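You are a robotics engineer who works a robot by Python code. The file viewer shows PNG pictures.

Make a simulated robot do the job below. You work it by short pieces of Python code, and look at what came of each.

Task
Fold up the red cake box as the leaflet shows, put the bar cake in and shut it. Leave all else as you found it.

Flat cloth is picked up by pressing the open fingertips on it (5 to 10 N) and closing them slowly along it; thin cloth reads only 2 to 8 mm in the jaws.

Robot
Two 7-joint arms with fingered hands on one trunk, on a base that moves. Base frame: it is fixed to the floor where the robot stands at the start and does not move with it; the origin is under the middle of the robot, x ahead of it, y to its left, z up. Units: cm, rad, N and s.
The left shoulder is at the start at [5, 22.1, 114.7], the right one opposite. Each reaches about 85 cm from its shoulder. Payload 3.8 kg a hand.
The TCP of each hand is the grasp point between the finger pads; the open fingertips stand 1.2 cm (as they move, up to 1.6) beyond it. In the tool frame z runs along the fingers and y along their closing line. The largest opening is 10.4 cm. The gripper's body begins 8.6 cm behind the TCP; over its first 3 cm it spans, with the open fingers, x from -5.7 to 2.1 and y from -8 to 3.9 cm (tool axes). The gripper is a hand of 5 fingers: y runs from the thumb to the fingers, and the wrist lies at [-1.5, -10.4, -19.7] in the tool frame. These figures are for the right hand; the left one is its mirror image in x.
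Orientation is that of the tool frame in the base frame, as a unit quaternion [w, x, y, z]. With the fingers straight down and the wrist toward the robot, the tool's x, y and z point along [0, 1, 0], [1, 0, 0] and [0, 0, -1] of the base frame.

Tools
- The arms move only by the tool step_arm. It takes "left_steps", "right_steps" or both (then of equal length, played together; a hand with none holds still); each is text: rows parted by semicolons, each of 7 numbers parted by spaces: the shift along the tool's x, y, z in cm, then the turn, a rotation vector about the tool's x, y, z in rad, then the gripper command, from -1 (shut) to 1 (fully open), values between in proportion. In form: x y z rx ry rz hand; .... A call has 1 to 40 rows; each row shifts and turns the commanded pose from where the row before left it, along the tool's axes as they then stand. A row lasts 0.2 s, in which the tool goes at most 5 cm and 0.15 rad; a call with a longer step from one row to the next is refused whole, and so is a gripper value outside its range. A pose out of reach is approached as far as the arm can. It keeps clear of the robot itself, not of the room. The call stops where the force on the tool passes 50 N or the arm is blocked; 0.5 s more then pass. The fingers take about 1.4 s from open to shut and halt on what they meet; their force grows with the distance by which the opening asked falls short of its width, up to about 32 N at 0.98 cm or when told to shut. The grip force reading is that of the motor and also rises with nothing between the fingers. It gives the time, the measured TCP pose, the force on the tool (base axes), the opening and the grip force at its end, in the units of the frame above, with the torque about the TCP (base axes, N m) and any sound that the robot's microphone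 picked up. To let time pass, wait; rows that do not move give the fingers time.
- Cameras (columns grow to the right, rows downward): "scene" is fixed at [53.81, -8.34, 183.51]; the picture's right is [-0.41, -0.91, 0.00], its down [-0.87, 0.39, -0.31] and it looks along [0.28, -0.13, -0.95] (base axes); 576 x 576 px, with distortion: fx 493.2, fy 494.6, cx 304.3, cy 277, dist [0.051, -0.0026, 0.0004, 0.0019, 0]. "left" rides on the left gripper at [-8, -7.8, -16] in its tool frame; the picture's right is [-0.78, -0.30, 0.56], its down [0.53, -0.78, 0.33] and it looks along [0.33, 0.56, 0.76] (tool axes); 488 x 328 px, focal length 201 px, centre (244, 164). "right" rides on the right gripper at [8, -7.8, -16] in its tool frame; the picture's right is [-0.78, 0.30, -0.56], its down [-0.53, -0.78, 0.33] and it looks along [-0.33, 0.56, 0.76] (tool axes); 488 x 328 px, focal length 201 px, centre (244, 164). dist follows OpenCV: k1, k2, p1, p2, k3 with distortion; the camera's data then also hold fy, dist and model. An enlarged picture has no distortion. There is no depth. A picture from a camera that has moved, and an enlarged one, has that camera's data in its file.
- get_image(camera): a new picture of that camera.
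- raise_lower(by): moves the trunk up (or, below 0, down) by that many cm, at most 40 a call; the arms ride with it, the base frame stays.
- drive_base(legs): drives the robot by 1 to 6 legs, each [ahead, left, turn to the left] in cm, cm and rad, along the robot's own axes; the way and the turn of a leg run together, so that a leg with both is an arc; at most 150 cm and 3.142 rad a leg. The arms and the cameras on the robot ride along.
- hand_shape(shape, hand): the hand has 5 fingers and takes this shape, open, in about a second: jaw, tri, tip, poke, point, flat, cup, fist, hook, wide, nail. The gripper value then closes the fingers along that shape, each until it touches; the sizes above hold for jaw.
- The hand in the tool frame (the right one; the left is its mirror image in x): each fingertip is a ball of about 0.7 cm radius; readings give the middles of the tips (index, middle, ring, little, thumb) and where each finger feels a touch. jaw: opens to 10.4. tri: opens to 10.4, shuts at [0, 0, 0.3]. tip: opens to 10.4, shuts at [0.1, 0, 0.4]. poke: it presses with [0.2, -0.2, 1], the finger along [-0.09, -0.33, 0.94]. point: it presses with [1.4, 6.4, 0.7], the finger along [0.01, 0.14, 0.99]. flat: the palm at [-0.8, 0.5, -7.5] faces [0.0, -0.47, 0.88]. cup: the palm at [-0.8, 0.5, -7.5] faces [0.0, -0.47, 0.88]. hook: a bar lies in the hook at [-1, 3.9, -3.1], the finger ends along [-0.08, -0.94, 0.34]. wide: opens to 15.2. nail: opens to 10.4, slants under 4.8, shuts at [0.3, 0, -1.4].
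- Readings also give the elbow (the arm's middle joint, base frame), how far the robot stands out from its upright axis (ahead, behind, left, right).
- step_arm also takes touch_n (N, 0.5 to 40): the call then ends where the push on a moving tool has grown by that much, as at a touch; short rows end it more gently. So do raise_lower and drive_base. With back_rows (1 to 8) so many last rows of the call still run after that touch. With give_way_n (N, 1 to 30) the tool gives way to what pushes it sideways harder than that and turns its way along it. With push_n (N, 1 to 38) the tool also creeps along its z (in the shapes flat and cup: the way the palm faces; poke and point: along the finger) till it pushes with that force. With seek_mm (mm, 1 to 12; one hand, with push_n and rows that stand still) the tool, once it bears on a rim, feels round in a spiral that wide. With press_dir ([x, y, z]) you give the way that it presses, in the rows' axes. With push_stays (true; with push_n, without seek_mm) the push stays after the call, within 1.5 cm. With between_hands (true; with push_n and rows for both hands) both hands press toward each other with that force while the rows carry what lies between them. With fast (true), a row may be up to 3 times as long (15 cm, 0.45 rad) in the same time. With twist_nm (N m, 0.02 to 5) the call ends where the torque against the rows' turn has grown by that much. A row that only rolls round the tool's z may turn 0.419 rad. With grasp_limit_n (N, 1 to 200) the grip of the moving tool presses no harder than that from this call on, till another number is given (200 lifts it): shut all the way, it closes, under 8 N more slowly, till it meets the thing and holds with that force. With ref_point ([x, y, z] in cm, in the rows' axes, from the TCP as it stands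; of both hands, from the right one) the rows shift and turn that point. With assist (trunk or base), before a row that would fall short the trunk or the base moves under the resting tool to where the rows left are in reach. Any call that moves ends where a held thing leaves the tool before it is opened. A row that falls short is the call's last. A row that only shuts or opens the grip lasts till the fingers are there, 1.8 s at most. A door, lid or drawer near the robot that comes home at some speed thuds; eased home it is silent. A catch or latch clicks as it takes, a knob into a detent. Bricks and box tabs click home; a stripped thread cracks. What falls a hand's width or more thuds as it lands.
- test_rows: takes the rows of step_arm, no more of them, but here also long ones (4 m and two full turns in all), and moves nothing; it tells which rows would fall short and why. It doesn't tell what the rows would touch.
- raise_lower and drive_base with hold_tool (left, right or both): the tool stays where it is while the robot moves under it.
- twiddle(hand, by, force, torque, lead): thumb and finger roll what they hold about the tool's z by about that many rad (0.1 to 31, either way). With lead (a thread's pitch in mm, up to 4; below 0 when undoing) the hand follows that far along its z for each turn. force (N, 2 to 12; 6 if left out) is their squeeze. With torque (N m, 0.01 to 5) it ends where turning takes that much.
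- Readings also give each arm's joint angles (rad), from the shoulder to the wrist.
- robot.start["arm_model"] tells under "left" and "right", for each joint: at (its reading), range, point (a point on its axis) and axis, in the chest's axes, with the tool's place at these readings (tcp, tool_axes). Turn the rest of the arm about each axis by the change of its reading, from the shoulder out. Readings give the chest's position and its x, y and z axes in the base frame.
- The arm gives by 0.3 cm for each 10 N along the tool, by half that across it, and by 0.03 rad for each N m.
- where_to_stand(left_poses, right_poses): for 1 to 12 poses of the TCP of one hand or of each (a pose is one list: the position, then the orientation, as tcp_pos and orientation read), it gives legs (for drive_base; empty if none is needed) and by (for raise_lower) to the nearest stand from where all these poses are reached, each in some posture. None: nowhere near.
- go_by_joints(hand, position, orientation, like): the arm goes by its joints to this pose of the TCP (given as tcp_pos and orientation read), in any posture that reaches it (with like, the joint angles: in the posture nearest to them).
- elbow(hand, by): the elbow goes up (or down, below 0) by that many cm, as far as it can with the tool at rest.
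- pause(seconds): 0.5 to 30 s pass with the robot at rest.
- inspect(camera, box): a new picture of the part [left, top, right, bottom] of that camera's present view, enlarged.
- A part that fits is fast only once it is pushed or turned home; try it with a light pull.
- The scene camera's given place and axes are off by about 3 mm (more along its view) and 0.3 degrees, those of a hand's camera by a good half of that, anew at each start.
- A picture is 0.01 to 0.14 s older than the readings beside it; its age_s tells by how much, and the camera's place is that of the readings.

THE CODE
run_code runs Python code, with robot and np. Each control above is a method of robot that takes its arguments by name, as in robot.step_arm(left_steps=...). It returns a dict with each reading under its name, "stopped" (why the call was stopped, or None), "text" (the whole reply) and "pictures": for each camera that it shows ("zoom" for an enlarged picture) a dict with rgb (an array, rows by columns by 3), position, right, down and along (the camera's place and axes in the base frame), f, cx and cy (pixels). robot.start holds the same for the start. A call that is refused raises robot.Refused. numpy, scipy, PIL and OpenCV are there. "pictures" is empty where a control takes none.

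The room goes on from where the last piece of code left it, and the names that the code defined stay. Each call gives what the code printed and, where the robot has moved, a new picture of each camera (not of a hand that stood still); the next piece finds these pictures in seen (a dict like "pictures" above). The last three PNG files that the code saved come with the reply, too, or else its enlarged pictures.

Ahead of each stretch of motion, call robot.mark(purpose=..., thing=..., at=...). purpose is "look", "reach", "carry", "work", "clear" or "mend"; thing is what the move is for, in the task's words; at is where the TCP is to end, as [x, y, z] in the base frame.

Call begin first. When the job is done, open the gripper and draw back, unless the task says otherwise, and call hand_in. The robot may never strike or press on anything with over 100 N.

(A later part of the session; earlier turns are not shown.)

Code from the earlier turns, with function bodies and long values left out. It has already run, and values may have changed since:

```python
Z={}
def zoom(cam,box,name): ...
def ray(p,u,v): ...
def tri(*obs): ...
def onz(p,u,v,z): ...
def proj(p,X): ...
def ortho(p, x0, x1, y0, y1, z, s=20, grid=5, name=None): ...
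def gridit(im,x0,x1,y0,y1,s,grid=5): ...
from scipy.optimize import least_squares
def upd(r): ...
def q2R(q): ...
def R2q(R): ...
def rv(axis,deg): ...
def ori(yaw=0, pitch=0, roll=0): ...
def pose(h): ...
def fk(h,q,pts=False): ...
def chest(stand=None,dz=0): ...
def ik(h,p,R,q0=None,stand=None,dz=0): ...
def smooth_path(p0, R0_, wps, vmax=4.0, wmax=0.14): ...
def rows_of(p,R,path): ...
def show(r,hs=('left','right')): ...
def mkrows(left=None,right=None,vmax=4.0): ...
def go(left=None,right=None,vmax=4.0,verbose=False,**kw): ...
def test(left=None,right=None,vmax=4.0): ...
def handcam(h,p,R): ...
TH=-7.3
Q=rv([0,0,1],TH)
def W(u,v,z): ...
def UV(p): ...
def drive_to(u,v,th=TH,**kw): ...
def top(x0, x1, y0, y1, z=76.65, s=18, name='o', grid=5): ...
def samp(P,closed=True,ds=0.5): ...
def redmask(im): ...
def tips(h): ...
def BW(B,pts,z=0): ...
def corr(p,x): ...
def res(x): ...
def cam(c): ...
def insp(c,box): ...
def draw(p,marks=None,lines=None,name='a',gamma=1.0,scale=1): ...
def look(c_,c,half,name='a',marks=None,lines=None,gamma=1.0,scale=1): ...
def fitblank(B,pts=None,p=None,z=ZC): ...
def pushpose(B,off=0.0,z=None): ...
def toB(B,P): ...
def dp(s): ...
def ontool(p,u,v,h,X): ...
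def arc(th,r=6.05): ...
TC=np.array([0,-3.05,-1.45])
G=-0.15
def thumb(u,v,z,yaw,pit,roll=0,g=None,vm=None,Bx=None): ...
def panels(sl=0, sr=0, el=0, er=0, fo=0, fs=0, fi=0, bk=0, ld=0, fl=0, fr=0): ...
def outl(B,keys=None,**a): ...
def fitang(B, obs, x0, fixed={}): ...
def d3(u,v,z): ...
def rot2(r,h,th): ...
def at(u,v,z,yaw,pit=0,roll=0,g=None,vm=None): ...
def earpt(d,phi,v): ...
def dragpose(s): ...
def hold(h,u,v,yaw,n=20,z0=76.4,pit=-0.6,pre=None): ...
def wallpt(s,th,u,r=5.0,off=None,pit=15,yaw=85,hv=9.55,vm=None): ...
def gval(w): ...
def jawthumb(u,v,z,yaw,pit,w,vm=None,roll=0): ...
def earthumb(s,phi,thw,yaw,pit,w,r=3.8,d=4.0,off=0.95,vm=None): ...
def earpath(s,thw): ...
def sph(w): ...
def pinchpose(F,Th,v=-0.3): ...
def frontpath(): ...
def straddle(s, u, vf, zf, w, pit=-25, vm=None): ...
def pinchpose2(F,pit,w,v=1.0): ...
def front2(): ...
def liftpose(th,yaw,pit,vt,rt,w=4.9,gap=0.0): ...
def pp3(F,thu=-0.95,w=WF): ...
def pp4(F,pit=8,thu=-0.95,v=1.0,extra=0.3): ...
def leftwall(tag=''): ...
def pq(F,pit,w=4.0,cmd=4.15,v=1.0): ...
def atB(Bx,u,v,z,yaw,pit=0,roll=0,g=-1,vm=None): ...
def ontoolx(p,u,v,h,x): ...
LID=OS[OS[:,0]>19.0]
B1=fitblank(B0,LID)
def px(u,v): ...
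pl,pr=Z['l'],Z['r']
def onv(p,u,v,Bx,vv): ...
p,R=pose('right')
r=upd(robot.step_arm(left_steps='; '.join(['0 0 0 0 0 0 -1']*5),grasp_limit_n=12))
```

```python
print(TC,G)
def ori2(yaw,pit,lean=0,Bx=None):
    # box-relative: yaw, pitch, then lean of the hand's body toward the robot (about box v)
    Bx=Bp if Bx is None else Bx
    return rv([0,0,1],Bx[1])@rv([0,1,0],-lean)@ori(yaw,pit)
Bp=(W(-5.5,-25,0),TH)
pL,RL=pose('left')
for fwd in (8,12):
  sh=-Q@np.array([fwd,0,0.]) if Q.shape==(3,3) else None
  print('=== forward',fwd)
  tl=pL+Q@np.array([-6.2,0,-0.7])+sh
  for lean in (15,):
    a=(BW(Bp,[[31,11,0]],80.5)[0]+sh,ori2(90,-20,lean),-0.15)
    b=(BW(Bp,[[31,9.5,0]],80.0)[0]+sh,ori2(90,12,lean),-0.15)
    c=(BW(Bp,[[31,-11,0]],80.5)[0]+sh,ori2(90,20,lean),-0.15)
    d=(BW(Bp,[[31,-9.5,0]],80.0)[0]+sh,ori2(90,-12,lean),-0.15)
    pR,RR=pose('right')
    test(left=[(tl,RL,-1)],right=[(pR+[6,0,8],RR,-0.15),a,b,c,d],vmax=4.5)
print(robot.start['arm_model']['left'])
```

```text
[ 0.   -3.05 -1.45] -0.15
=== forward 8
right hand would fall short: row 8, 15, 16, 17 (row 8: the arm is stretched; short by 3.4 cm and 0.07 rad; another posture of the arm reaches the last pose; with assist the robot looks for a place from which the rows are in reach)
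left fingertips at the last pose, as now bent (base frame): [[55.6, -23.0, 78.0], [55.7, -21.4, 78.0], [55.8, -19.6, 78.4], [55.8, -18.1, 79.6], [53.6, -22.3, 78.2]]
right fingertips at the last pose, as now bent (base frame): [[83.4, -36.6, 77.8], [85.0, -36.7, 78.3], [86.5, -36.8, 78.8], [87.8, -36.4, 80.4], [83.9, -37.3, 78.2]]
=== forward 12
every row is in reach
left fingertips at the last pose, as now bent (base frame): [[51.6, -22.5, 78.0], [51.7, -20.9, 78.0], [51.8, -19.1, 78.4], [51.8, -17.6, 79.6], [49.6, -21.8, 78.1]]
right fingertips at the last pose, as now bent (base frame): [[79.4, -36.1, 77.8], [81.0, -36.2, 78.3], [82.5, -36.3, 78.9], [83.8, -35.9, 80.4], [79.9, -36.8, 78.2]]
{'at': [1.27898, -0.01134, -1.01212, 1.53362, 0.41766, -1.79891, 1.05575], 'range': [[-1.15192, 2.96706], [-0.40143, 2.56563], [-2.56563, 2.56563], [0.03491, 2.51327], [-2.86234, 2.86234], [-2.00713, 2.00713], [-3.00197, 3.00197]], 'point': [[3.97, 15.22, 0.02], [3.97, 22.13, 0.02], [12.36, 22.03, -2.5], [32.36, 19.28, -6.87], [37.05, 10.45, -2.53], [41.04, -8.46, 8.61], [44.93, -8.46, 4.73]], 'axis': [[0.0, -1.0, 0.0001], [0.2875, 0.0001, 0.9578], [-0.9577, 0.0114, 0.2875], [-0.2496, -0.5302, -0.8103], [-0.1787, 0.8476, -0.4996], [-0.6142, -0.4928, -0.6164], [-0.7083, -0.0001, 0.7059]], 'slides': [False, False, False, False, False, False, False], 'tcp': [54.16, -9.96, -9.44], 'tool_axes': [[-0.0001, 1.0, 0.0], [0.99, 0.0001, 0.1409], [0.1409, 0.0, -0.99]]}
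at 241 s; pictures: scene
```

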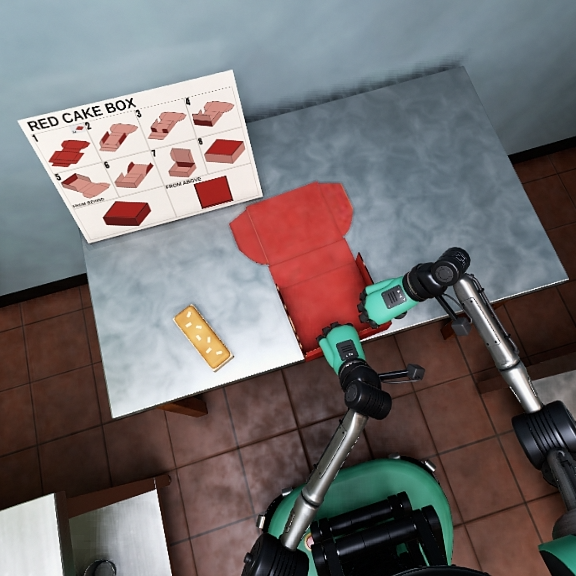

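```python
pR,RR=pose('right')
t=pR+d3(4,1,6.5)
robot.mark(purpose="clear",thing="front wall's top",at=t.round(1).tolist())
r=go(right=[(pR+[0,0,1.2],RR,-1,0.6)])
pR,RR=pose('right')
r=go(right=[(pR+[0,0,2.5],RR,-0.6),(t,ori2(90,-5,8),-0.15)],vmax=3)
robot.mark(purpose="reach",thing="lid's left flap",at=(t+Q@[12,0,0]).round(1).tolist())
r=drive_to(-37.6,-18.8,hold_tool='left')
r=upd(robot.hand_shape(shape='nail',hand='right'));print(r['text'])
B1=fitblank(B1,LID)
look('right',BW(B1,[[1.0,-5,0]],77)[0],7,'r',gamma=0.5,scale=2)
```

```text
stopped: None t 241.6 []
  right [69.4, -31.81, 83.58] [0.004, 0.029, 0.999, 0.024] F [1.7, 1.7, 10.2] gap 0.02 gf 9.1 elb [38.54, -47.14, 94.36]
stopped: None t 242.7 []
  right [73.18, -31.26, 89.75] [0.064, 0.065, 0.994, -0.053] F [0.4, 0.3, 0.1] gap 4.19 gf 0.0 elb [41.81, -46.44, 97.28]
stopped: None t 245.7 []
  left [68.54, -24.04, 78.89] [0.047, 0.746, 0.663, 0.042] F [0.0, -0.8, 1.0] gap 1.06 gf 12.4 elb [42.47, 7.06, 85.83]
  right [85.38, -32.78, 89.46] [0.063, 0.065, 0.994, -0.054] F [0.0, -0.1, 0.1] gap 4.25 gf 0.1 elb [53.83, -47.73, 97.0]
[31.34, -14.2, -0.126] [-37.43502671 -19.111577     0.        ]
time_s: 246.6
left_tcp_pos: [68.42, -23.92, 78.94]
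left_orientation: [0.047, 0.746, 0.663, 0.042]
left_ft_force: [-0.7, 0.3, 1.0]
left_torque: [-0.04, 0.03, -0.03]
left_finger_gap: 0.95
left_gripper_force: 12.0
left_shape: jaw
left_fingertips: [[-0.73, 1.31, 0.4], [1.15, 1.18, 0.29], [2.71, 1.16, 0.0], [4.31, 1.03, -1.09], [-0.05, -0.72, 0.12]]
left_touch: [[-0.82, 0.92, 0.23], [1.14, 0.66, 0.35], [2.59, 0.6, -0.1], [4.33, 0.51, -1.32], [0.09, -0.06, 0.23]]
left_joint angles: [0.197, 0.077, -0.958, 2.049, 2.613, 1.546, -2.271]
left_elbow: [42.47, 7.06, 85.83]
right_tcp_pos: [85.34, -32.86, 89.63]
right_orientation: [0.064, 0.064, 0.994, -0.053]
right_ft_force: [-0.4, -0.7, 1.0]
right_torque: [0.02, -0.01, 0.02]
right_finger_gap: 9.84
right_gripper_force: 0.1
right_shape: nail
right_fingertips: [[0.07, 5.76, 0.26], [-0.94, -0.37, -4.42], [-2.46, -0.72, -5.02], [-3.55, -0.89, -5.82], [-0.02, -5.83, 0.18]]
right_joint angles: [0.927, 0.354, -0.44, 1.468, 1.079, -1.688, -1.054]
right_elbow: [53.69, -48.11, 96.98]
trunk travel left (down, up): [-22.7, 23.0]
robot x, y, heading: [31.33, -14.2, -0.126]
stands out: [61.1, 35.2, 35.7, 38.3]
chest position: [32.35, -14.02, 115.43]
chest axes: [[0.9824, -0.125, -0.139], [0.1262, 0.992, 0.0], [0.1378, -0.0176, 0.9903]]
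blank [ 68.51 -24.96  -0.58] uv [  0.8  -25.06   0.  ] rel yaw 6.72 inl 0.69
at 247 s; pictures: scene, right, left, fit.png, r.png
```

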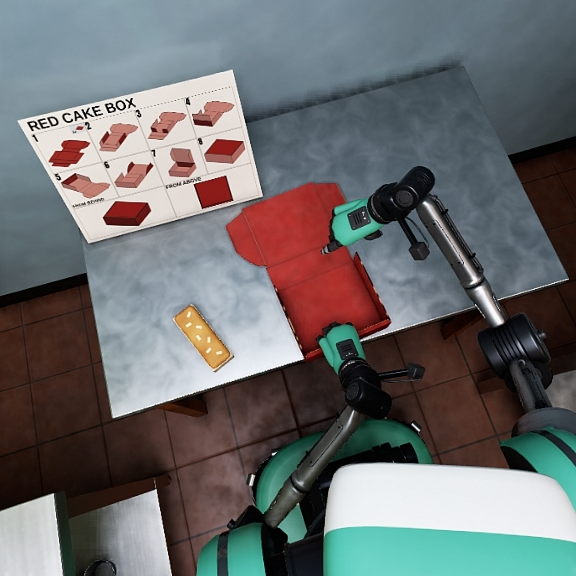

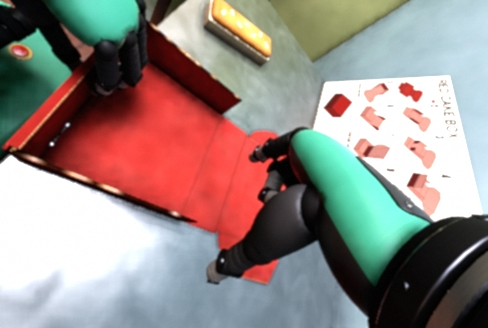

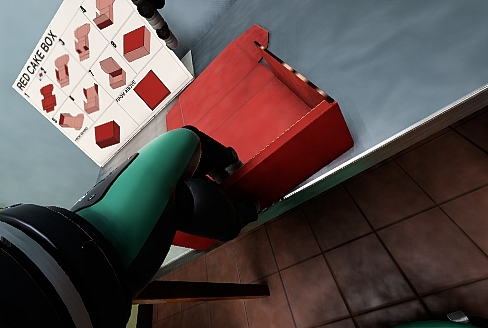

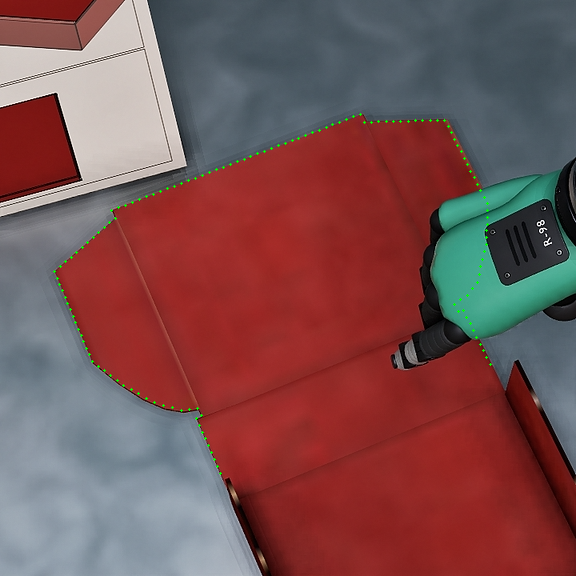

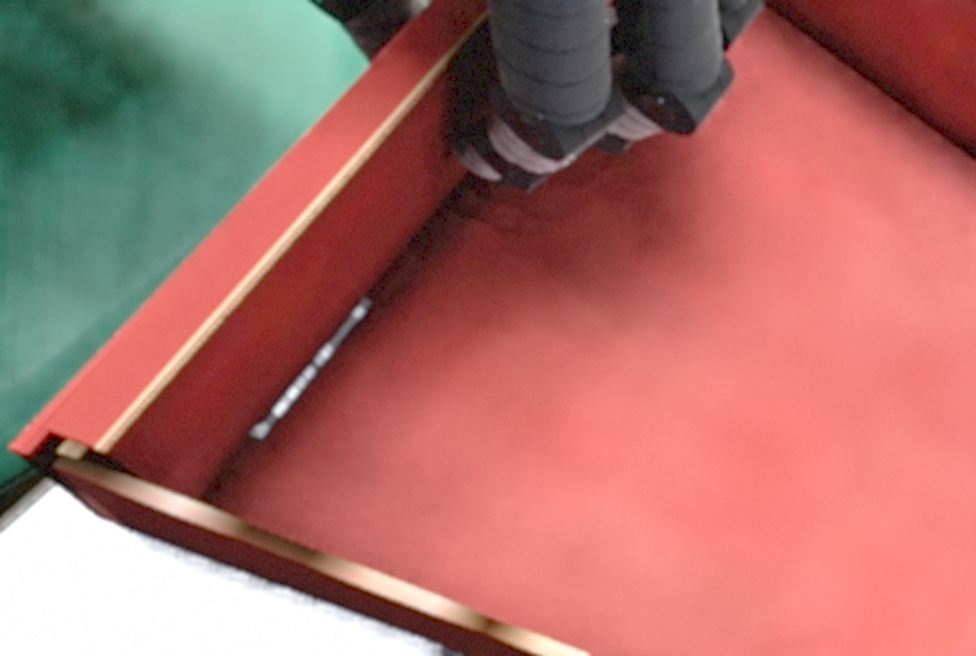

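```python
def boxframe(u0,v0,yaw,tip,edge=0.7):
    # full 3D frame (origin, rotation) of the box tipped about the table's front edge
    Rz=rv([0,0,1],yaw);Rt=rv([0,1,0],-tip);e=np.array([edge,0,76.05])
    o=e+Rt@(np.array([u0,v0,76.2])-e)
    return W(o[0],o[1],o[2]),Q@Rt@Rz
def jawpose(Fr,T,F,u,s,outer,lean=0,yawd=0,gadd=0):
    # right hand on flap s(+1 left,-1 right). T,F: (rho,z) of thumb and index centres in the lid's cross-section
    o,Rb=Fr;T3=np.array([u,s*(9.2+T[0]),T[1]]);F3=np.array([u,s*(9.2+F[0]),F[1]])
    d=F3-T3;D=np.linalg.norm(d);pit=np.degrees(np.arctan2(d[2],d[1]))
    R=rv([0,1,0],-lean)@ori(90+yawd,pit)
    w=D-1.45
    tcp=(F3-R@[0.6,w/2+0.7,0.38]) if outer=='F' else (T3-R@[0,-w/2-0.75,0.28])
    return (o+Rb@tcp,Rb@R,gval(w+gadd))
Fr=boxframe(-7,-25,-10,12)
pL,RL=pose('left');pR,RR=pose('right')
rel=toB(B1,pL)[0]-[0,0,76.2];print(rel)
tl=Fr[0]+Fr[1]@rel
RLn=ori(TH-10-10.5,11)
LF=[((6.6,1.5),24,5.6),((6.6,-1.2),24,5.6),((4.6,-1.1),24,5.6)]
def LFp(Fr,Fo,p,D,**k): return jawpose(Fr,(Fo[0]-D*np.cos(np.radians(p)),Fo[1]+D*np.sin(np.radians(p))),Fo,34.6,1,'F',**k)
def RFp(Fr,To,p,D,u=30.8,**k): return jawpose(Fr,To,(To[0]-D*np.cos(np.radians(p)),To[1]+D*np.sin(np.radians(p))),u,-1,'T',**k)
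PL=[LFp(Fr,*a,lean=3) for a in LF+[((4.2,-0.3),13,5.1),((3.5,0.5),4.5,4.35),((2.5,1.1),-4,3.35),((1.6,1.4),-13,2.5),((1.1,1.5),-18,2.05)]]
test(left=[(tl,RLn,-1)],right=[(pR+[5,4,0],RR,0)]+PL,vmax=4.5)
PR=[RFp(Fr,*a,lean=3,yawd=y) for a,y in [(((6.6,3),45,4.5),-12),(((6.6,-1.2),45,4.5),-12),(((4.3,-1.2),45,4.5),-10),(((2.5,-1.2),40,3.6),-5),(((2.2,-.4),24,3.1),0),(((1.05,1.5),-19,2.0),0)]]
test(left=[(tl,RLn,-1)],right=PR,vmax=4.5)
print(UV(tl),[UV(p[0]).round(1) for p in PL+PR])
```

```text
[-0.10477767  1.03720532  2.74      ]
every row is in reach
left fingertips at the last pose, as now bent (base frame): [[61.3, -24.1, 77.3], [62.1, -22.4, 77.2], [62.7, -21.0, 77.6], [63.1, -19.4, 78.8], [59.8, -22.6, 77.2]]
right fingertips at the last pose, as now bent (base frame): [[97.5, -20.0, 85.5], [95.5, -27.2, 87.8], [96.7, -28.1, 88.7], [97.4, -28.8, 89.6], [95.1, -30.8, 81.6]]
every row is in reach
left fingertips at the last pose, as now bent (base frame): [[61.3, -24.1, 77.3], [62.1, -22.4, 77.2], [62.7, -21.0, 77.6], [63.1, -19.4, 78.8], [59.8, -22.6, 77.2]]
right fingertips at the last pose, as now bent (base frame): [[88.8, -36.6, 80.2], [86.8, -40.8, 86.5], [88.0, -41.3, 87.5], [88.9, -41.5, 88.6], [84.6, -47.0, 83.5]]
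[ -7.35735932 -23.96035771  77.29191973] [array([ 28.6, -17.9,  85.2]), array([ 29.2, -17.9,  82.6]), array([ 28.8, -19.9,  82.6]), array([ 28.7, -20.2,  82.8]), array([ 28.6, -20.7,  83.2]), array([ 28.4, -21.2,  83.5]), array([ 28.3, -21.7,  83.6]), array([ 28.3, -22. ,  83.7]), array([ 19.5, -44.6,  85.1]), array([ 20.4, -44.6,  81. ]), array([ 20.8, -42.3,  81.1]), array([ 21. , -40.7,  80.7]), array([ 20.9, -40.3,  81. ]), array([ 21. , -39.4,  82. ])]
at 247 s; pictures: scene
```

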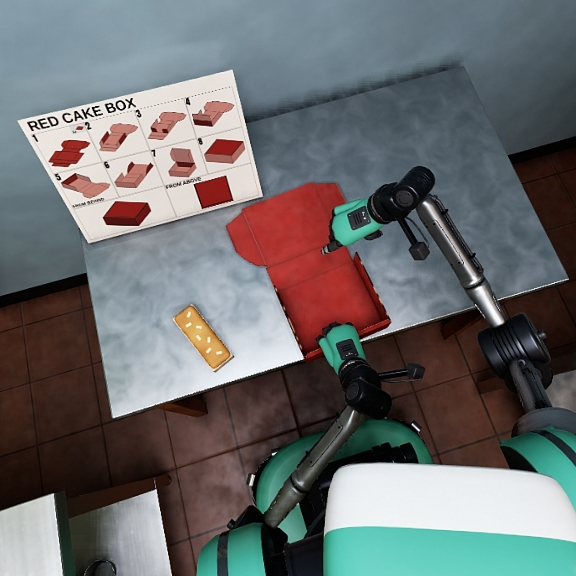

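```python
r=upd(robot.hand_shape(shape='jaw',hand='right'))
pL,RL=pose('left');pR,RR=pose('right')
m1=W(-4.5,-24.0,pL[2]);
pathL=[(m1,ori(TH-13,6),-1,1.2),(W(-6.6,-24.0,pL[2]-0.6),ori(TH-19,8.5),-1,0.9),(tl,RLn,-1,0.45)]
pre=LFp(Fr,(7.0,4.5),24,5.6,lean=3)
pathR=[pre+(2.2,)]
test(left=pathL,right=pathR)
robot.mark(purpose="work",thing="box, tip it so that the lid's flaps come off the table",at=tl.round(1).tolist())
r=go(left=pathL,right=pathR)
print(r['left_fingertips'],r['right_fingertips'])
def outF(Fr,keys=None,**a): return [Fr[0]+(Fr[1]@(v+[0,0,0.15]).T).T for k,v in panels(**a).items() if keys is None or k in keys]
look('scene',W(14,-27,80),27,'s',gamma=0.8,lines=outF(Fr,['lid','flapl','flapr','back','walll','wallr'],sl=90,sr=90),scale=2)
```

```text
every row is in reach
left fingertips at the last pose, as now bent (base frame): [[61.3, -24.1, 77.3], [62.0, -22.5, 77.2], [62.7, -21.0, 77.6], [63.2, -19.4, 78.8], [59.9, -22.7, 77.2]]
right fingertips at the last pose, as now bent (base frame): [[98.3, -15.9, 85.8], [99.6, -16.8, 86.2], [101.0, -17.4, 86.9], [102.3, -17.4, 89.0], [94.4, -26.1, 90.2]]
stopped: None t 250.7 []
  left [60.45, -22.86, 77.37] [0.082, 0.853, 0.513, 0.048] F [0.0, -0.4, 1.6] gap 0.88 gf 12.6 elb [39.53, 15.67, 86.93]
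  right [96.54, -20.86, 88.08] [0.096, 0.172, 0.958, -0.207] F [1.0, 0.3, 0.1] gap 4.19 gf 0.1 elb [61.5, -34.89, 106.96]
[[-0.73, 1.38, 0.41], [1.16, 1.17, 0.4], [2.76, 1.1, -0.05], [4.21, 0.93, -1.25], [-0.1, -0.72, 0.11]] [[0.58, 2.79, 0.41], [-1.12, 2.79, 0.42], [-2.7, 2.84, -0.01], [-4.27, 3.01, -1.18], [-0.07, -2.91, 0.4]]
at 251 s; pictures: scene, right, left, s.png
```

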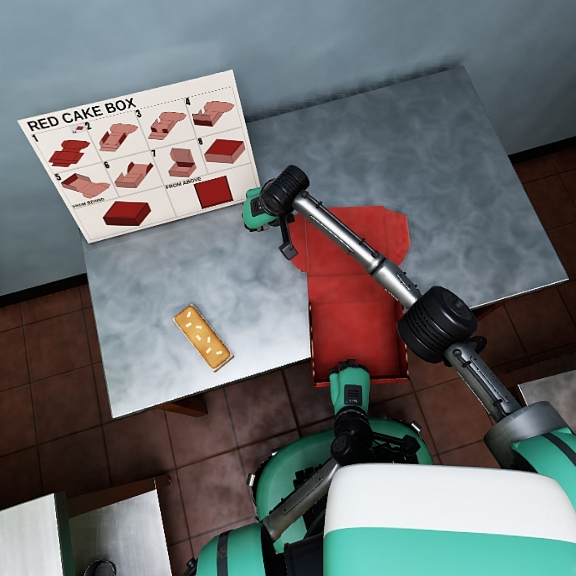

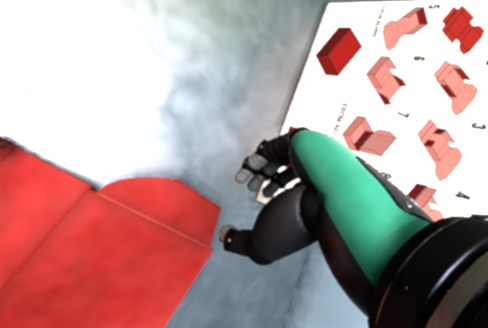

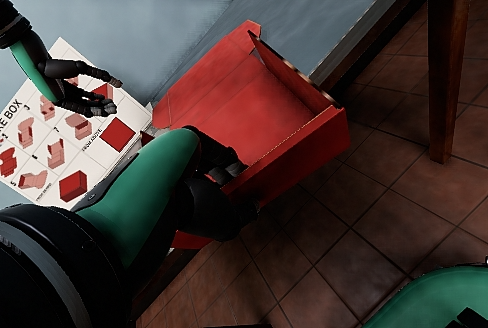

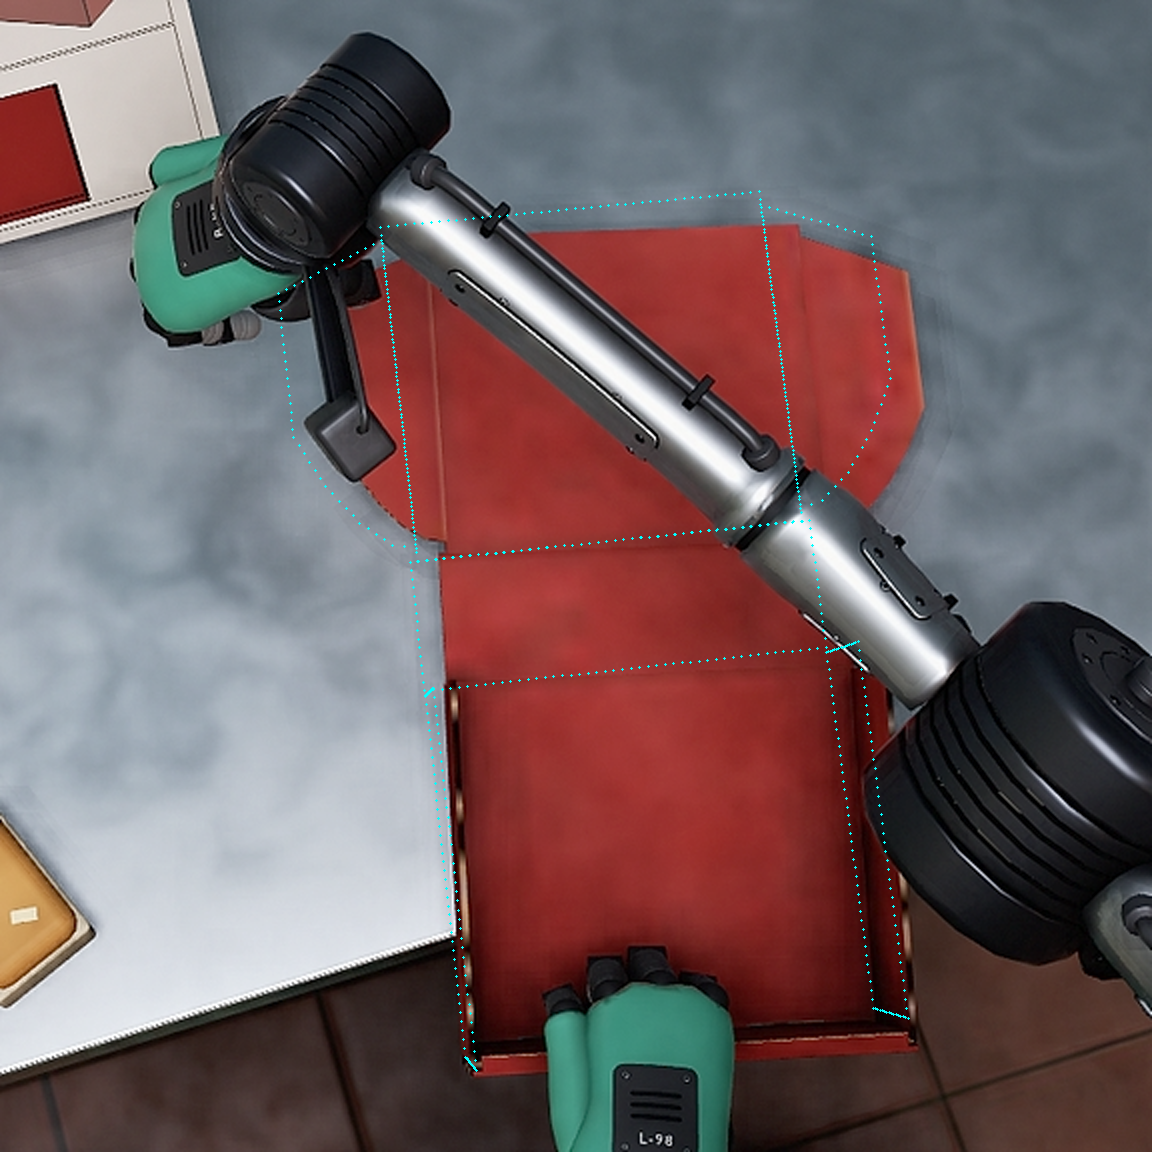

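```python
Fr=boxframe(-7,-25,-13.5,10)
L=outF(Fr,['lid','flapl','flapr','back'],sl=90,sr=90)
c=Fr[0]+Fr[1]@[30,9,0]
look('right',c,9,'r',gamma=1.0,lines=L,scale=2)
look('left',Fr[0]+Fr[1]@[24,-4,0],12,'l',gamma=0.7,lines=L,scale=2)
look('scene',Fr[0]+Fr[1]@[30,0,0],16,'s',gamma=0.8,lines=L,scale=2)
```

```text
at 251 s; pictures: r.png, l.png, s.png
```

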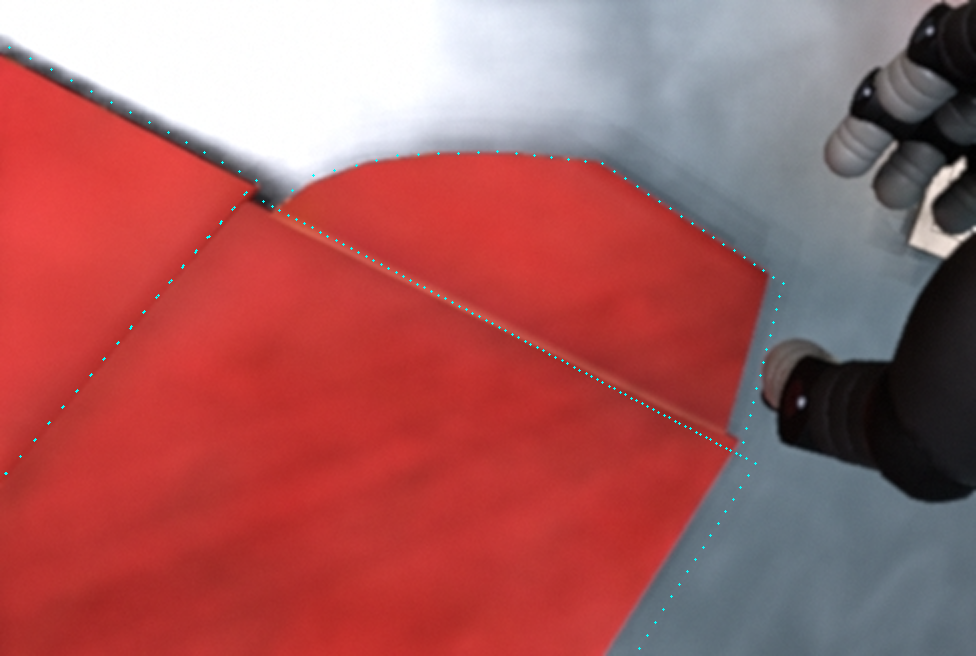

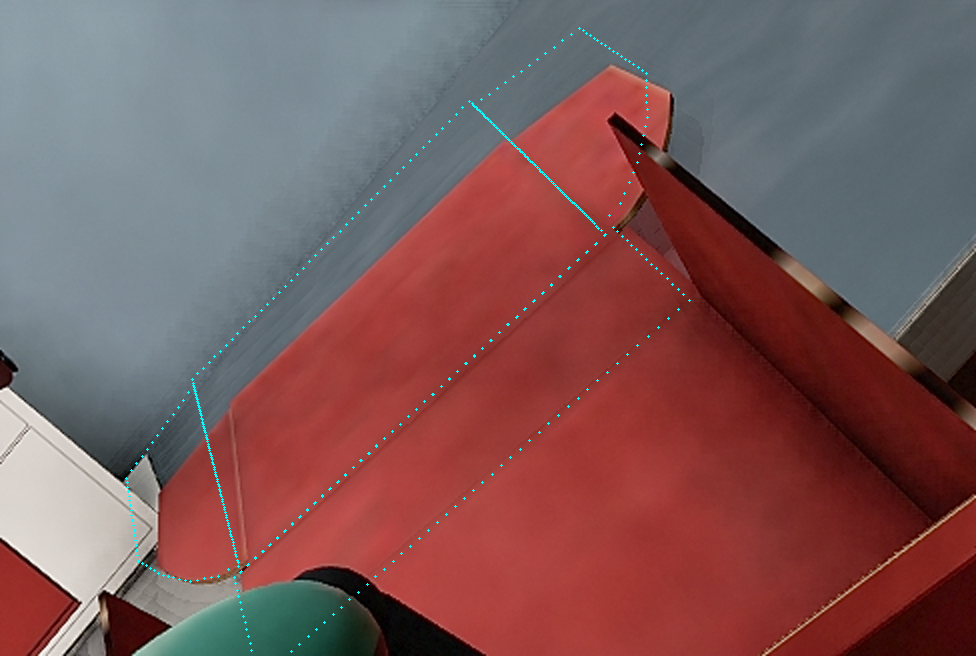

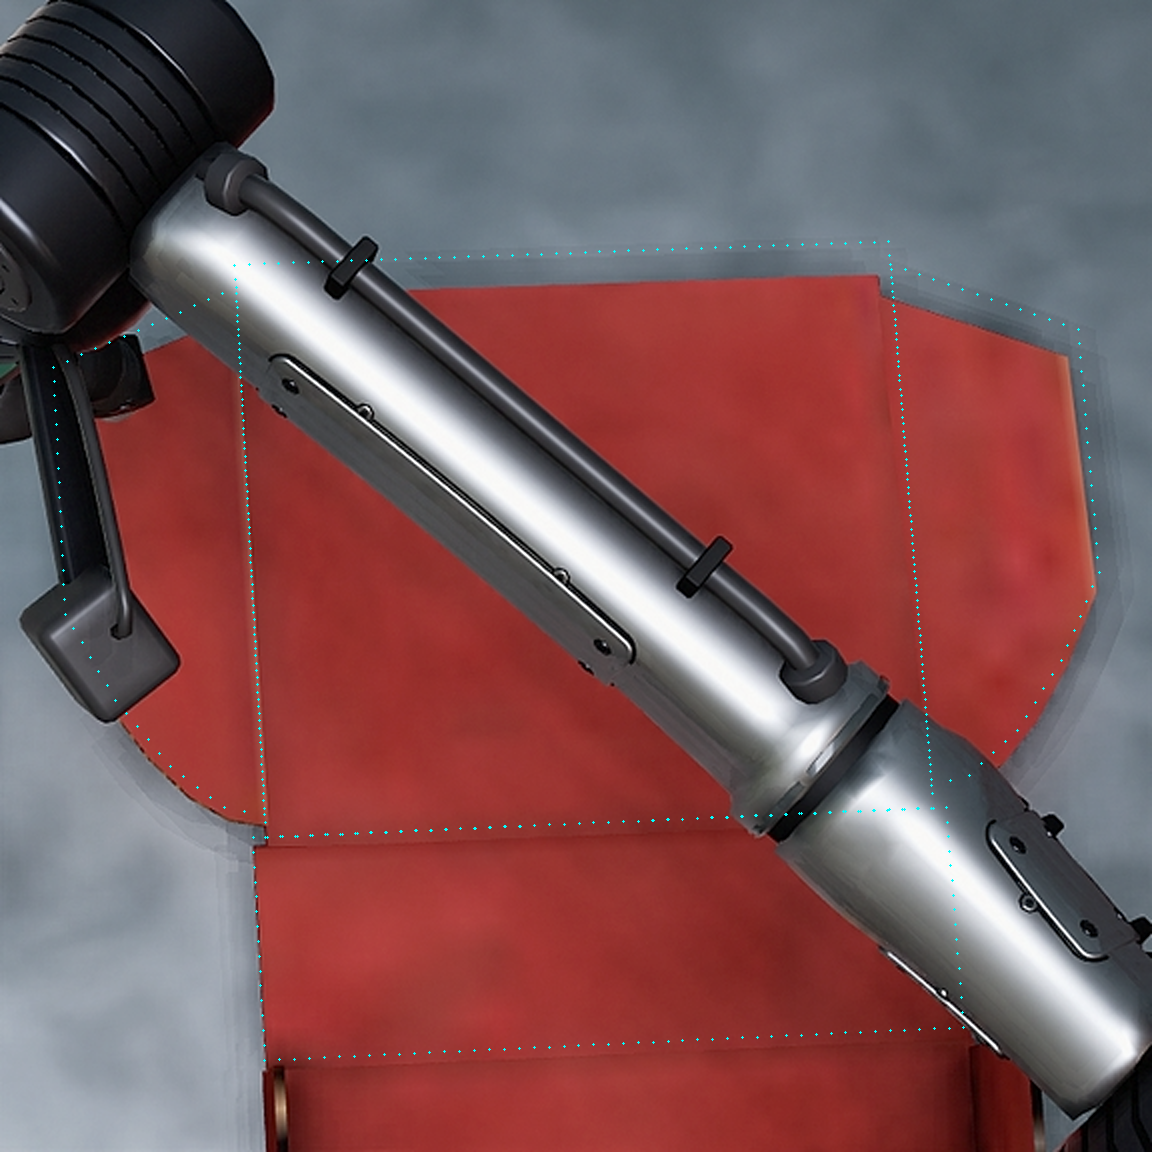

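```python
def model3(x,P):
    # x: u0,v0,z0,yaw,tip,roll,bk,ld ; P: flat-blank coordinates (u,v,z)
    Rb=Q@rv([0,0,1],x[3])@rv([0,1,0],-x[4])@rv([1,0,0],x[5]);o=W(x[0],x[1],x[2]);P=np.array(P,float)
    if P[0]>23.24: P=rv([0,-1,0],x[7])@(P-[23.23,0,0])+[23.23,0,0];k=1
    else: k=P[0]>17.2
    if k: P=rv([0,-1,0],x[6])@(P-[17.15,0,0])+[17.15,0,0]
    return o+Rb@P
def lidframe(x):
    Rb=Q@rv([0,0,1],x[3])@rv([0,1,0],-x[4])@rv([1,0,0],x[5])@rv([0,-1,0],x[6]+x[7])
    return model3(x,[30,0,0])-Rb@[30,0,0],Rb
def fit3(obs,x0,pri=None):
    x0=np.array(x0,float);pri=np.array([.1,.1,.3,.05,.03,.1,.02,.02]) if pri is None else np.array(pri)
    def f(x):
        out=[]
        for p,uv,P,w in obs:
            X=model3(x,P);out+=list(w*(proj(p,X)[0]-px(*uv))/p['f']*((X-p['position'])@p['along']))
        return np.r_[out,(x-x0)*pri]
    s=least_squares(f,x0);print(s.x.round(2),'res',s.fun[:-8].round(2));return s.x
pl,pr,ps=Z['l'],Z['r'],Z['s'];t=0.12
obs=[(pl,(612,66),(36.62,-14.36,t),1),(pl,(671,94),(29.65,-14.36,t),1),(pl,(230,407),(39.35,9.2,t),1),(pl,(160,491),(36.62,14.36,t),1),(pl,(157,565),(29.65,14.36,t),1),(pl,(243,567),(23.85,9.2,t),1),(pl,(609,122),(16.9,-9.4,6.05),1),(pl,(703,297),(17.15,-9.45,t),1),
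(ps,(878,275),(39.35,-9.2,t),1),(ps,(1069,357),(36.62,-14.36,t),1),(ps,(1096,594),(29.65,-14.36,t),1),(ps,(254,846),(23.23,9.55,t),1),(ps,(278,1068),(16.9,9.55,6.05),1),
(pr,(260,187),(23.23,9.55,t),.5),(pr,(602,162),(29.65,14.36,t),.5),(pr,(769,277),(36.62,14.36,t),.5),(pr,(739,441),(39.35,9.2,t),.5)]
X3=fit3(obs,[-7.1,-25,74.7,-13.5,11,0,-5,-4])
for P in [(17.15,0,0),(23.23,0,0),(34.6,14.36,0),(30.8,-14.36,0),(39.35,-5,0)]: print(P,UV(model3(X3,P)).round(2))
```

```text
[ -6.97 -25.    74.24 -14.26  12.63   3.02  -6.78  -2.88] res [-0.08  0.05 -0.12  0.08 -0.07 -0.15 -0.07  0.21  0.01  0.15  0.07 -0.16
 -0.22  0.28 -0.33  0.03  0.16  0.02  0.07  0.08  0.06 -0.08  0.17 -0.1
  0.28 -0.17 -0.18 -0.04 -0.2   0.02 -0.21 -0.03 -0.23  0.01]
(17.15, 0, 0) [  9.25 -29.12  77.99]
(23.23, 0, 0) [ 15.12 -30.57  78.61]
(34.6, 14.36, 0) [ 29.52 -19.33  79.94]
(30.8, -14.36, 0) [ 19.09 -46.31  78.26]
(39.35, -5, 0) [ 29.58 -39.25  79.19]
at 251 s; pictures: none, as the robot has not moved
```

```python
Fl=lidframe(X3)
def up(Fr,dz): return (Fr[0]+[0,0,dz],Fr[1])
le=7
pathR=[LFp(Fl,(6.8,1.5),24,5.7,lean=le)+(2.5,),LFp(Fl,(6.5,-1.0),24,5.7,lean=le)+(1.5,),LFp(Fl,(5.5,-1.4),24,5.7,lean=le)+(1.1,),LFp(Fl,(4.3,-1.25),24,5.6,lean=le)+(0.7,),LFp(up(Fl,0.4),(4.1,-0.3),13,5.1,lean=le)+(0.5,)]
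rest=[LFp(up(Fl,0.6),*a,lean=le)+(0.5,) for a in [((3.5,0.5),4.5,4.35),((2.5,1.1),-4,3.35),((1.7,1.3),-10,2.6)]]
test(right=pathR+rest)
robot.mark(purpose="reach",thing="lid's left flap",at=pathR[-1][0].round(1).tolist())
r=go(right=pathR);print(r.get('right_touch'))
def toF(Fr,P): return ((np.atleast_2d(P)-Fr[0])@Fr[1]).round(2)
print(toF(Fl,tips('right')))
look('right',Fl[0]+Fl[1]@[34,11,1],6,'r',gamma=0.9,scale=2)
look('left',Fl[0]+Fl[1]@[33,10,1],8,'l',gamma=0.7,scale=2)
```

```text
right hand would fall short: row 3, 4, 5 (row 3: the arm is stretched; short by 0.5 cm and 0.017 rad; another posture of the arm reaches the last pose; with assist the robot looks for a place from which the rows are in reach)
right fingertips at the last pose, as now bent (base frame): [[96.9, -24.8, 82.1], [98.5, -25.4, 82.4], [99.9, -26.0, 83.0], [101.1, -26.6, 84.5], [95.6, -30.2, 81.0]]
stopped: None t 251.8 []
  right [97.3, -23.48, 83.73] [0.055, 0.196, 0.959, -0.196] F [-0.9, -0.3, -0.4] gap 4.21 gf 0.1 elb [61.79, -31.71, 110.23]
None
[[34.21 16.26  2.25]
 [35.9  16.27  2.46]
 [37.42 16.58  3.  ]
 [38.85 17.27  4.22]
 [34.58 11.07  4.65]]
at 252 s; pictures: scene, right, r.png, l.png
```

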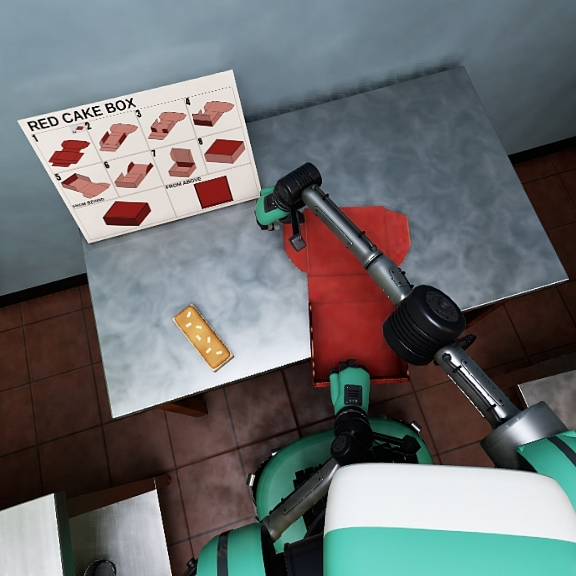

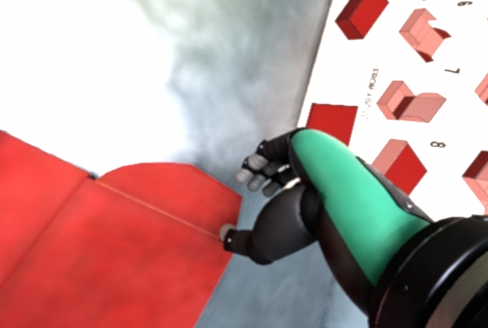

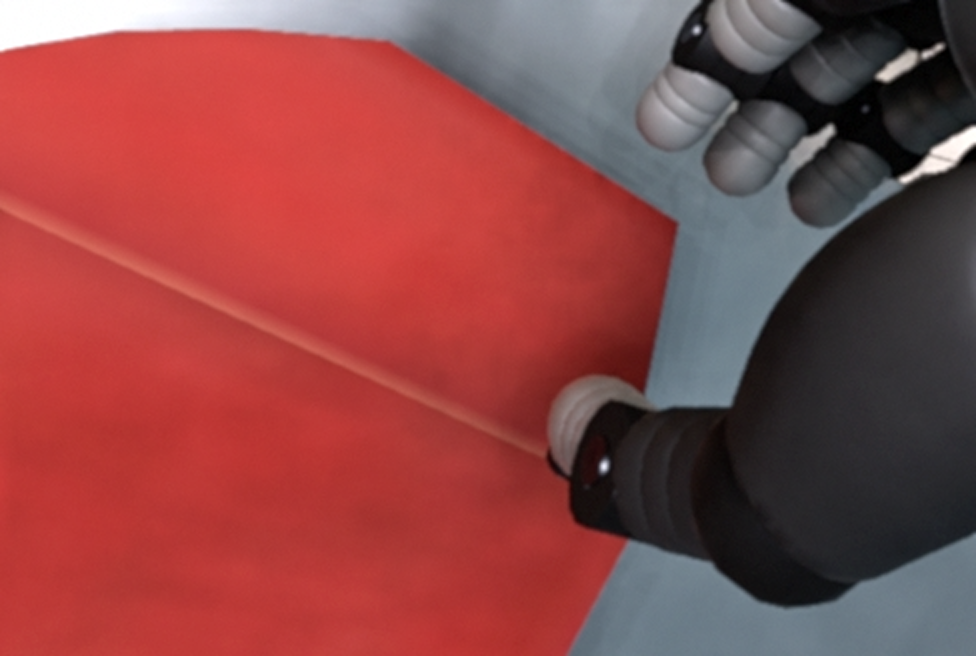

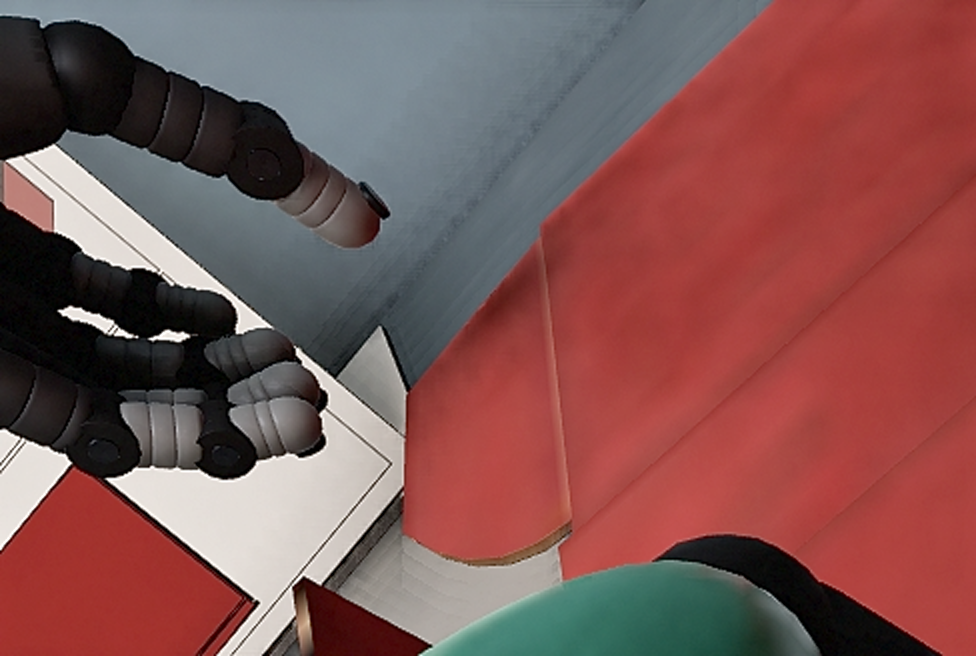

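```python
def LFp(Fr,Fo,p,D,u=34.2,**k): return jawpose(Fr,(Fo[0]-D*np.cos(np.radians(p)),Fo[1]+D*np.sin(np.radians(p))),Fo,u,1,'F',**k)
le=13;yd=3
def ok(left=None,right=None,**k): return 'every row is in reach' in test(left,right,**k)['text']
pathR=[LFp(Fl,(6.5,-1.0),23,5.7,lean=le,yawd=yd)+(1.5,),LFp(Fl,(5.5,-1.5),23,5.7,lean=le,yawd=yd)+(1.1,),LFp(Fl,(4.3,-1.3),23,5.6,lean=le,yawd=yd)+(0.7,),LFp(up(Fl,0.4),(4.1,-0.3),13,5.1,lean=le-2,yawd=yd)+(0.5,)]
rest=[LFp(up(Fl,0.6),*a,lean=le-4)+(0.5,) for a in [((3.5,0.5),4.5,4.35),((2.5,1.1),-4,3.35),((1.7,1.3),-10,2.6)]]
if ok(right=pathR+rest):
    robot.mark(purpose="reach",thing="lid's left flap",at=pathR[-1][0].round(1).tolist())
    r=go(right=pathR);print(r.get('right_touch'))
    print(toF(Fl,tips('right')))
    look('right',Fl[0]+Fl[1]@[34,11,1],6,'r',gamma=0.9,scale=2)
    look('left',Fl[0]+Fl[1]@[33,10,1],8,'l',gamma=0.7,scale=2)
```

```text
every row is in reach
right fingertips at the last pose, as now bent (base frame): [[96.6, -24.7, 81.9], [98.2, -25.3, 82.3], [99.5, -25.8, 83.0], [100.7, -26.4, 84.5], [95.3, -30.2, 80.9]]
stopped: None t 254.0 []
  right [96.54, -26.19, 80.89] [0.107, 0.17, 0.973, -0.111] F [2.6, -0.4, 0.4] gap 3.22 gf 3.0 elb [60.05, -41.94, 103.4]
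[[0.68, 2.6, -0.85], [-1.09, 2.5, -0.6], [-2.53, 2.4, -0.36], None, [0.26, -2.2, 1.06]]
[[34.11 13.13  0.1 ]
 [35.91 13.04  0.41]
 [37.5  13.79  1.  ]
 [38.72 13.55  2.62]
 [34.69  8.94  1.43]]
at 254 s; pictures: scene, right, r.png, l.png
```

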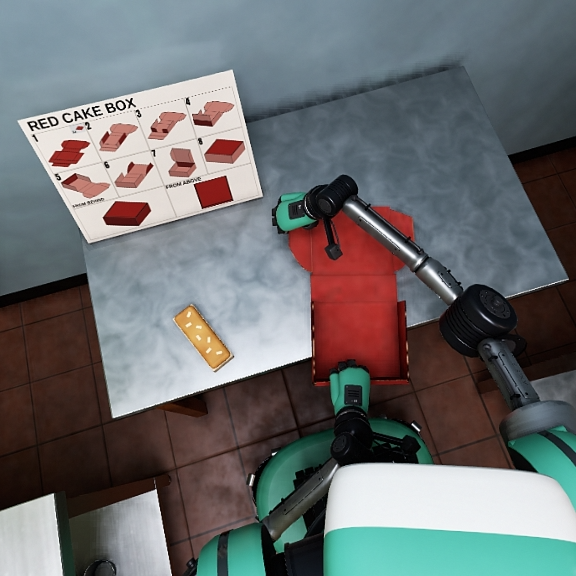

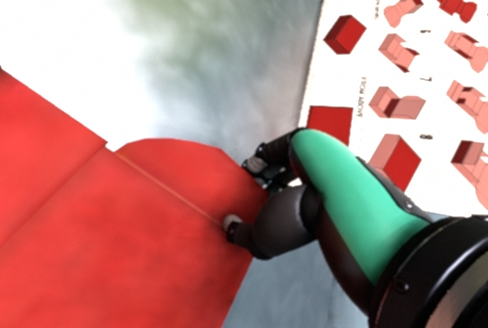

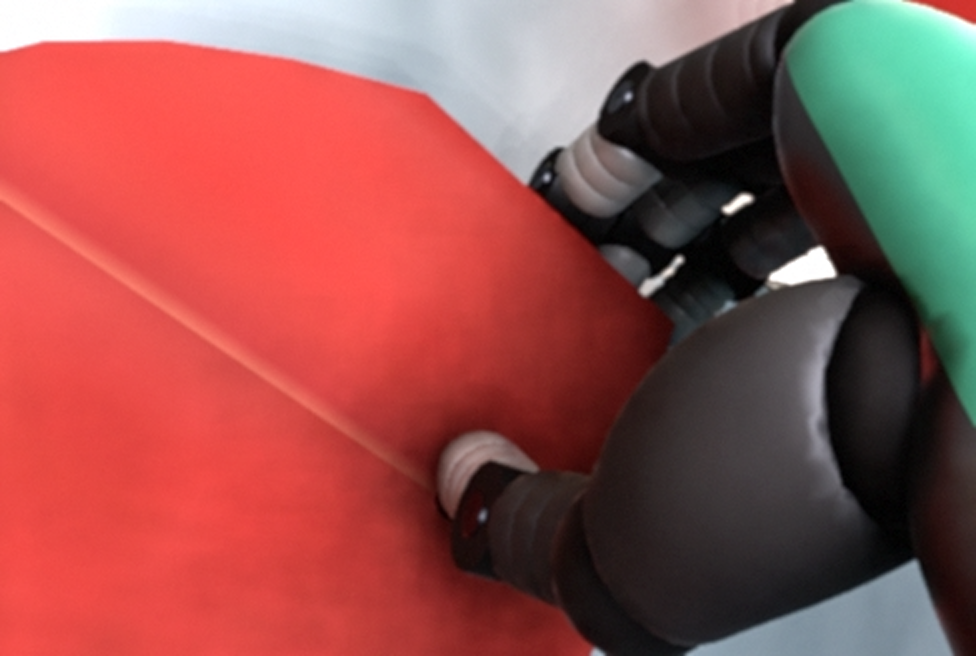

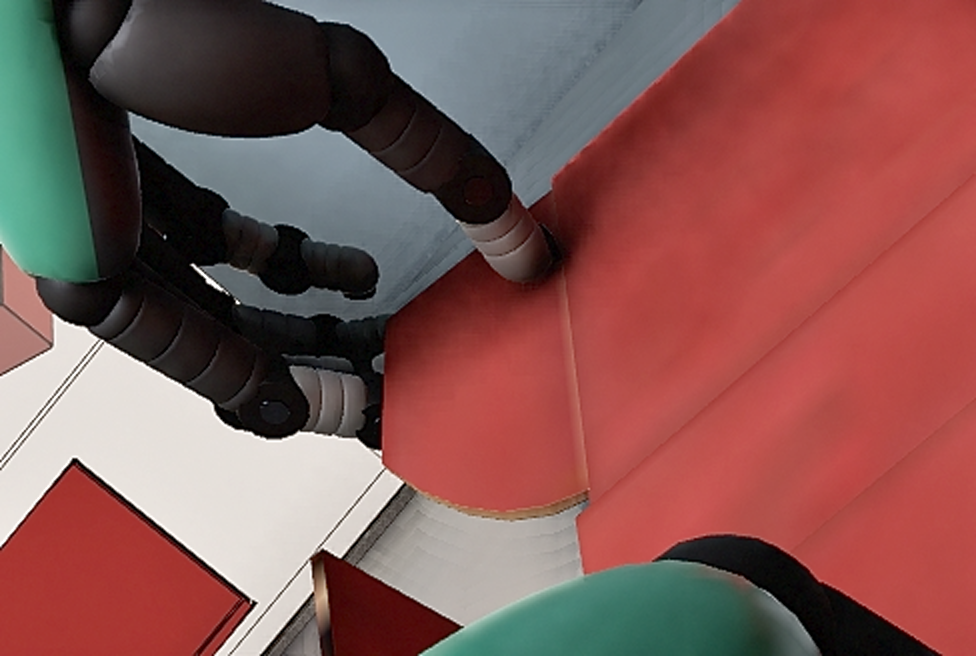

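```python
def sh(Fr,dv,dz): return (Fr[0]+Fr[1]@[0,dv,dz],Fr[1])
F2=sh(Fl,-0.4,0.6)
rest=[LFp(F2,*a,lean=l_)+(0.5,) for a,l_ in [(((3.4,0.5),4.5,4.2),10),(((2.5,1.1),-4,3.35),8),(((1.7,1.3),-10,2.6),7)]]
if ok(right=rest):
    robot.mark(purpose="work",thing="lid's left flap, fold it up",at=rest[-1][0].round(1).tolist())
    r=go(right=rest);print(r.get('right_touch'),r['right_fingertips'])
    print(toF(Fl,tips('right')))
    look('right',Fl[0]+Fl[1]@[32,9,2],7,'r',gamma=0.9,scale=2)
    look('left',Fl[0]+Fl[1]@[31,9,2],8,'l',gamma=0.7,scale=2)
```

```text
every row is in reach
right fingertips at the last pose, as now bent (base frame): [[96.3, -25.4, 81.9], [97.8, -26.2, 82.1], [99.5, -26.4, 82.9], [100.4, -27.6, 84.2], [95.4, -29.7, 81.2]]
stopped: None t 255.5 []
  right [96.03, -27.98, 81.76] [0.108, 0.176, 0.974, 0.093] F [2.6, 0.9, 0.6] gap 2.51 gf 9.3 elb [56.74, -46.02, 99.88]
[[0.71, 2.26, -0.92], [-1.09, 1.98, -0.53], None, None, [0.39, -1.59, 0.94]] [[0.58, 1.96, 0.29], [-1.11, 1.72, 0.32], [-2.64, 2.73, 0.0], [-4.18, 1.62, -1.25], [-0.09, -1.41, 0.09]]
[[34.36 11.12  2.06]
 [36.04 10.88  2.2 ]
 [37.5  11.82  2.88]
 [38.89 10.5   4.11]
 [35.06  7.76  1.76]]
at 255 s; pictures: scene, right, r.png, l.png
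```

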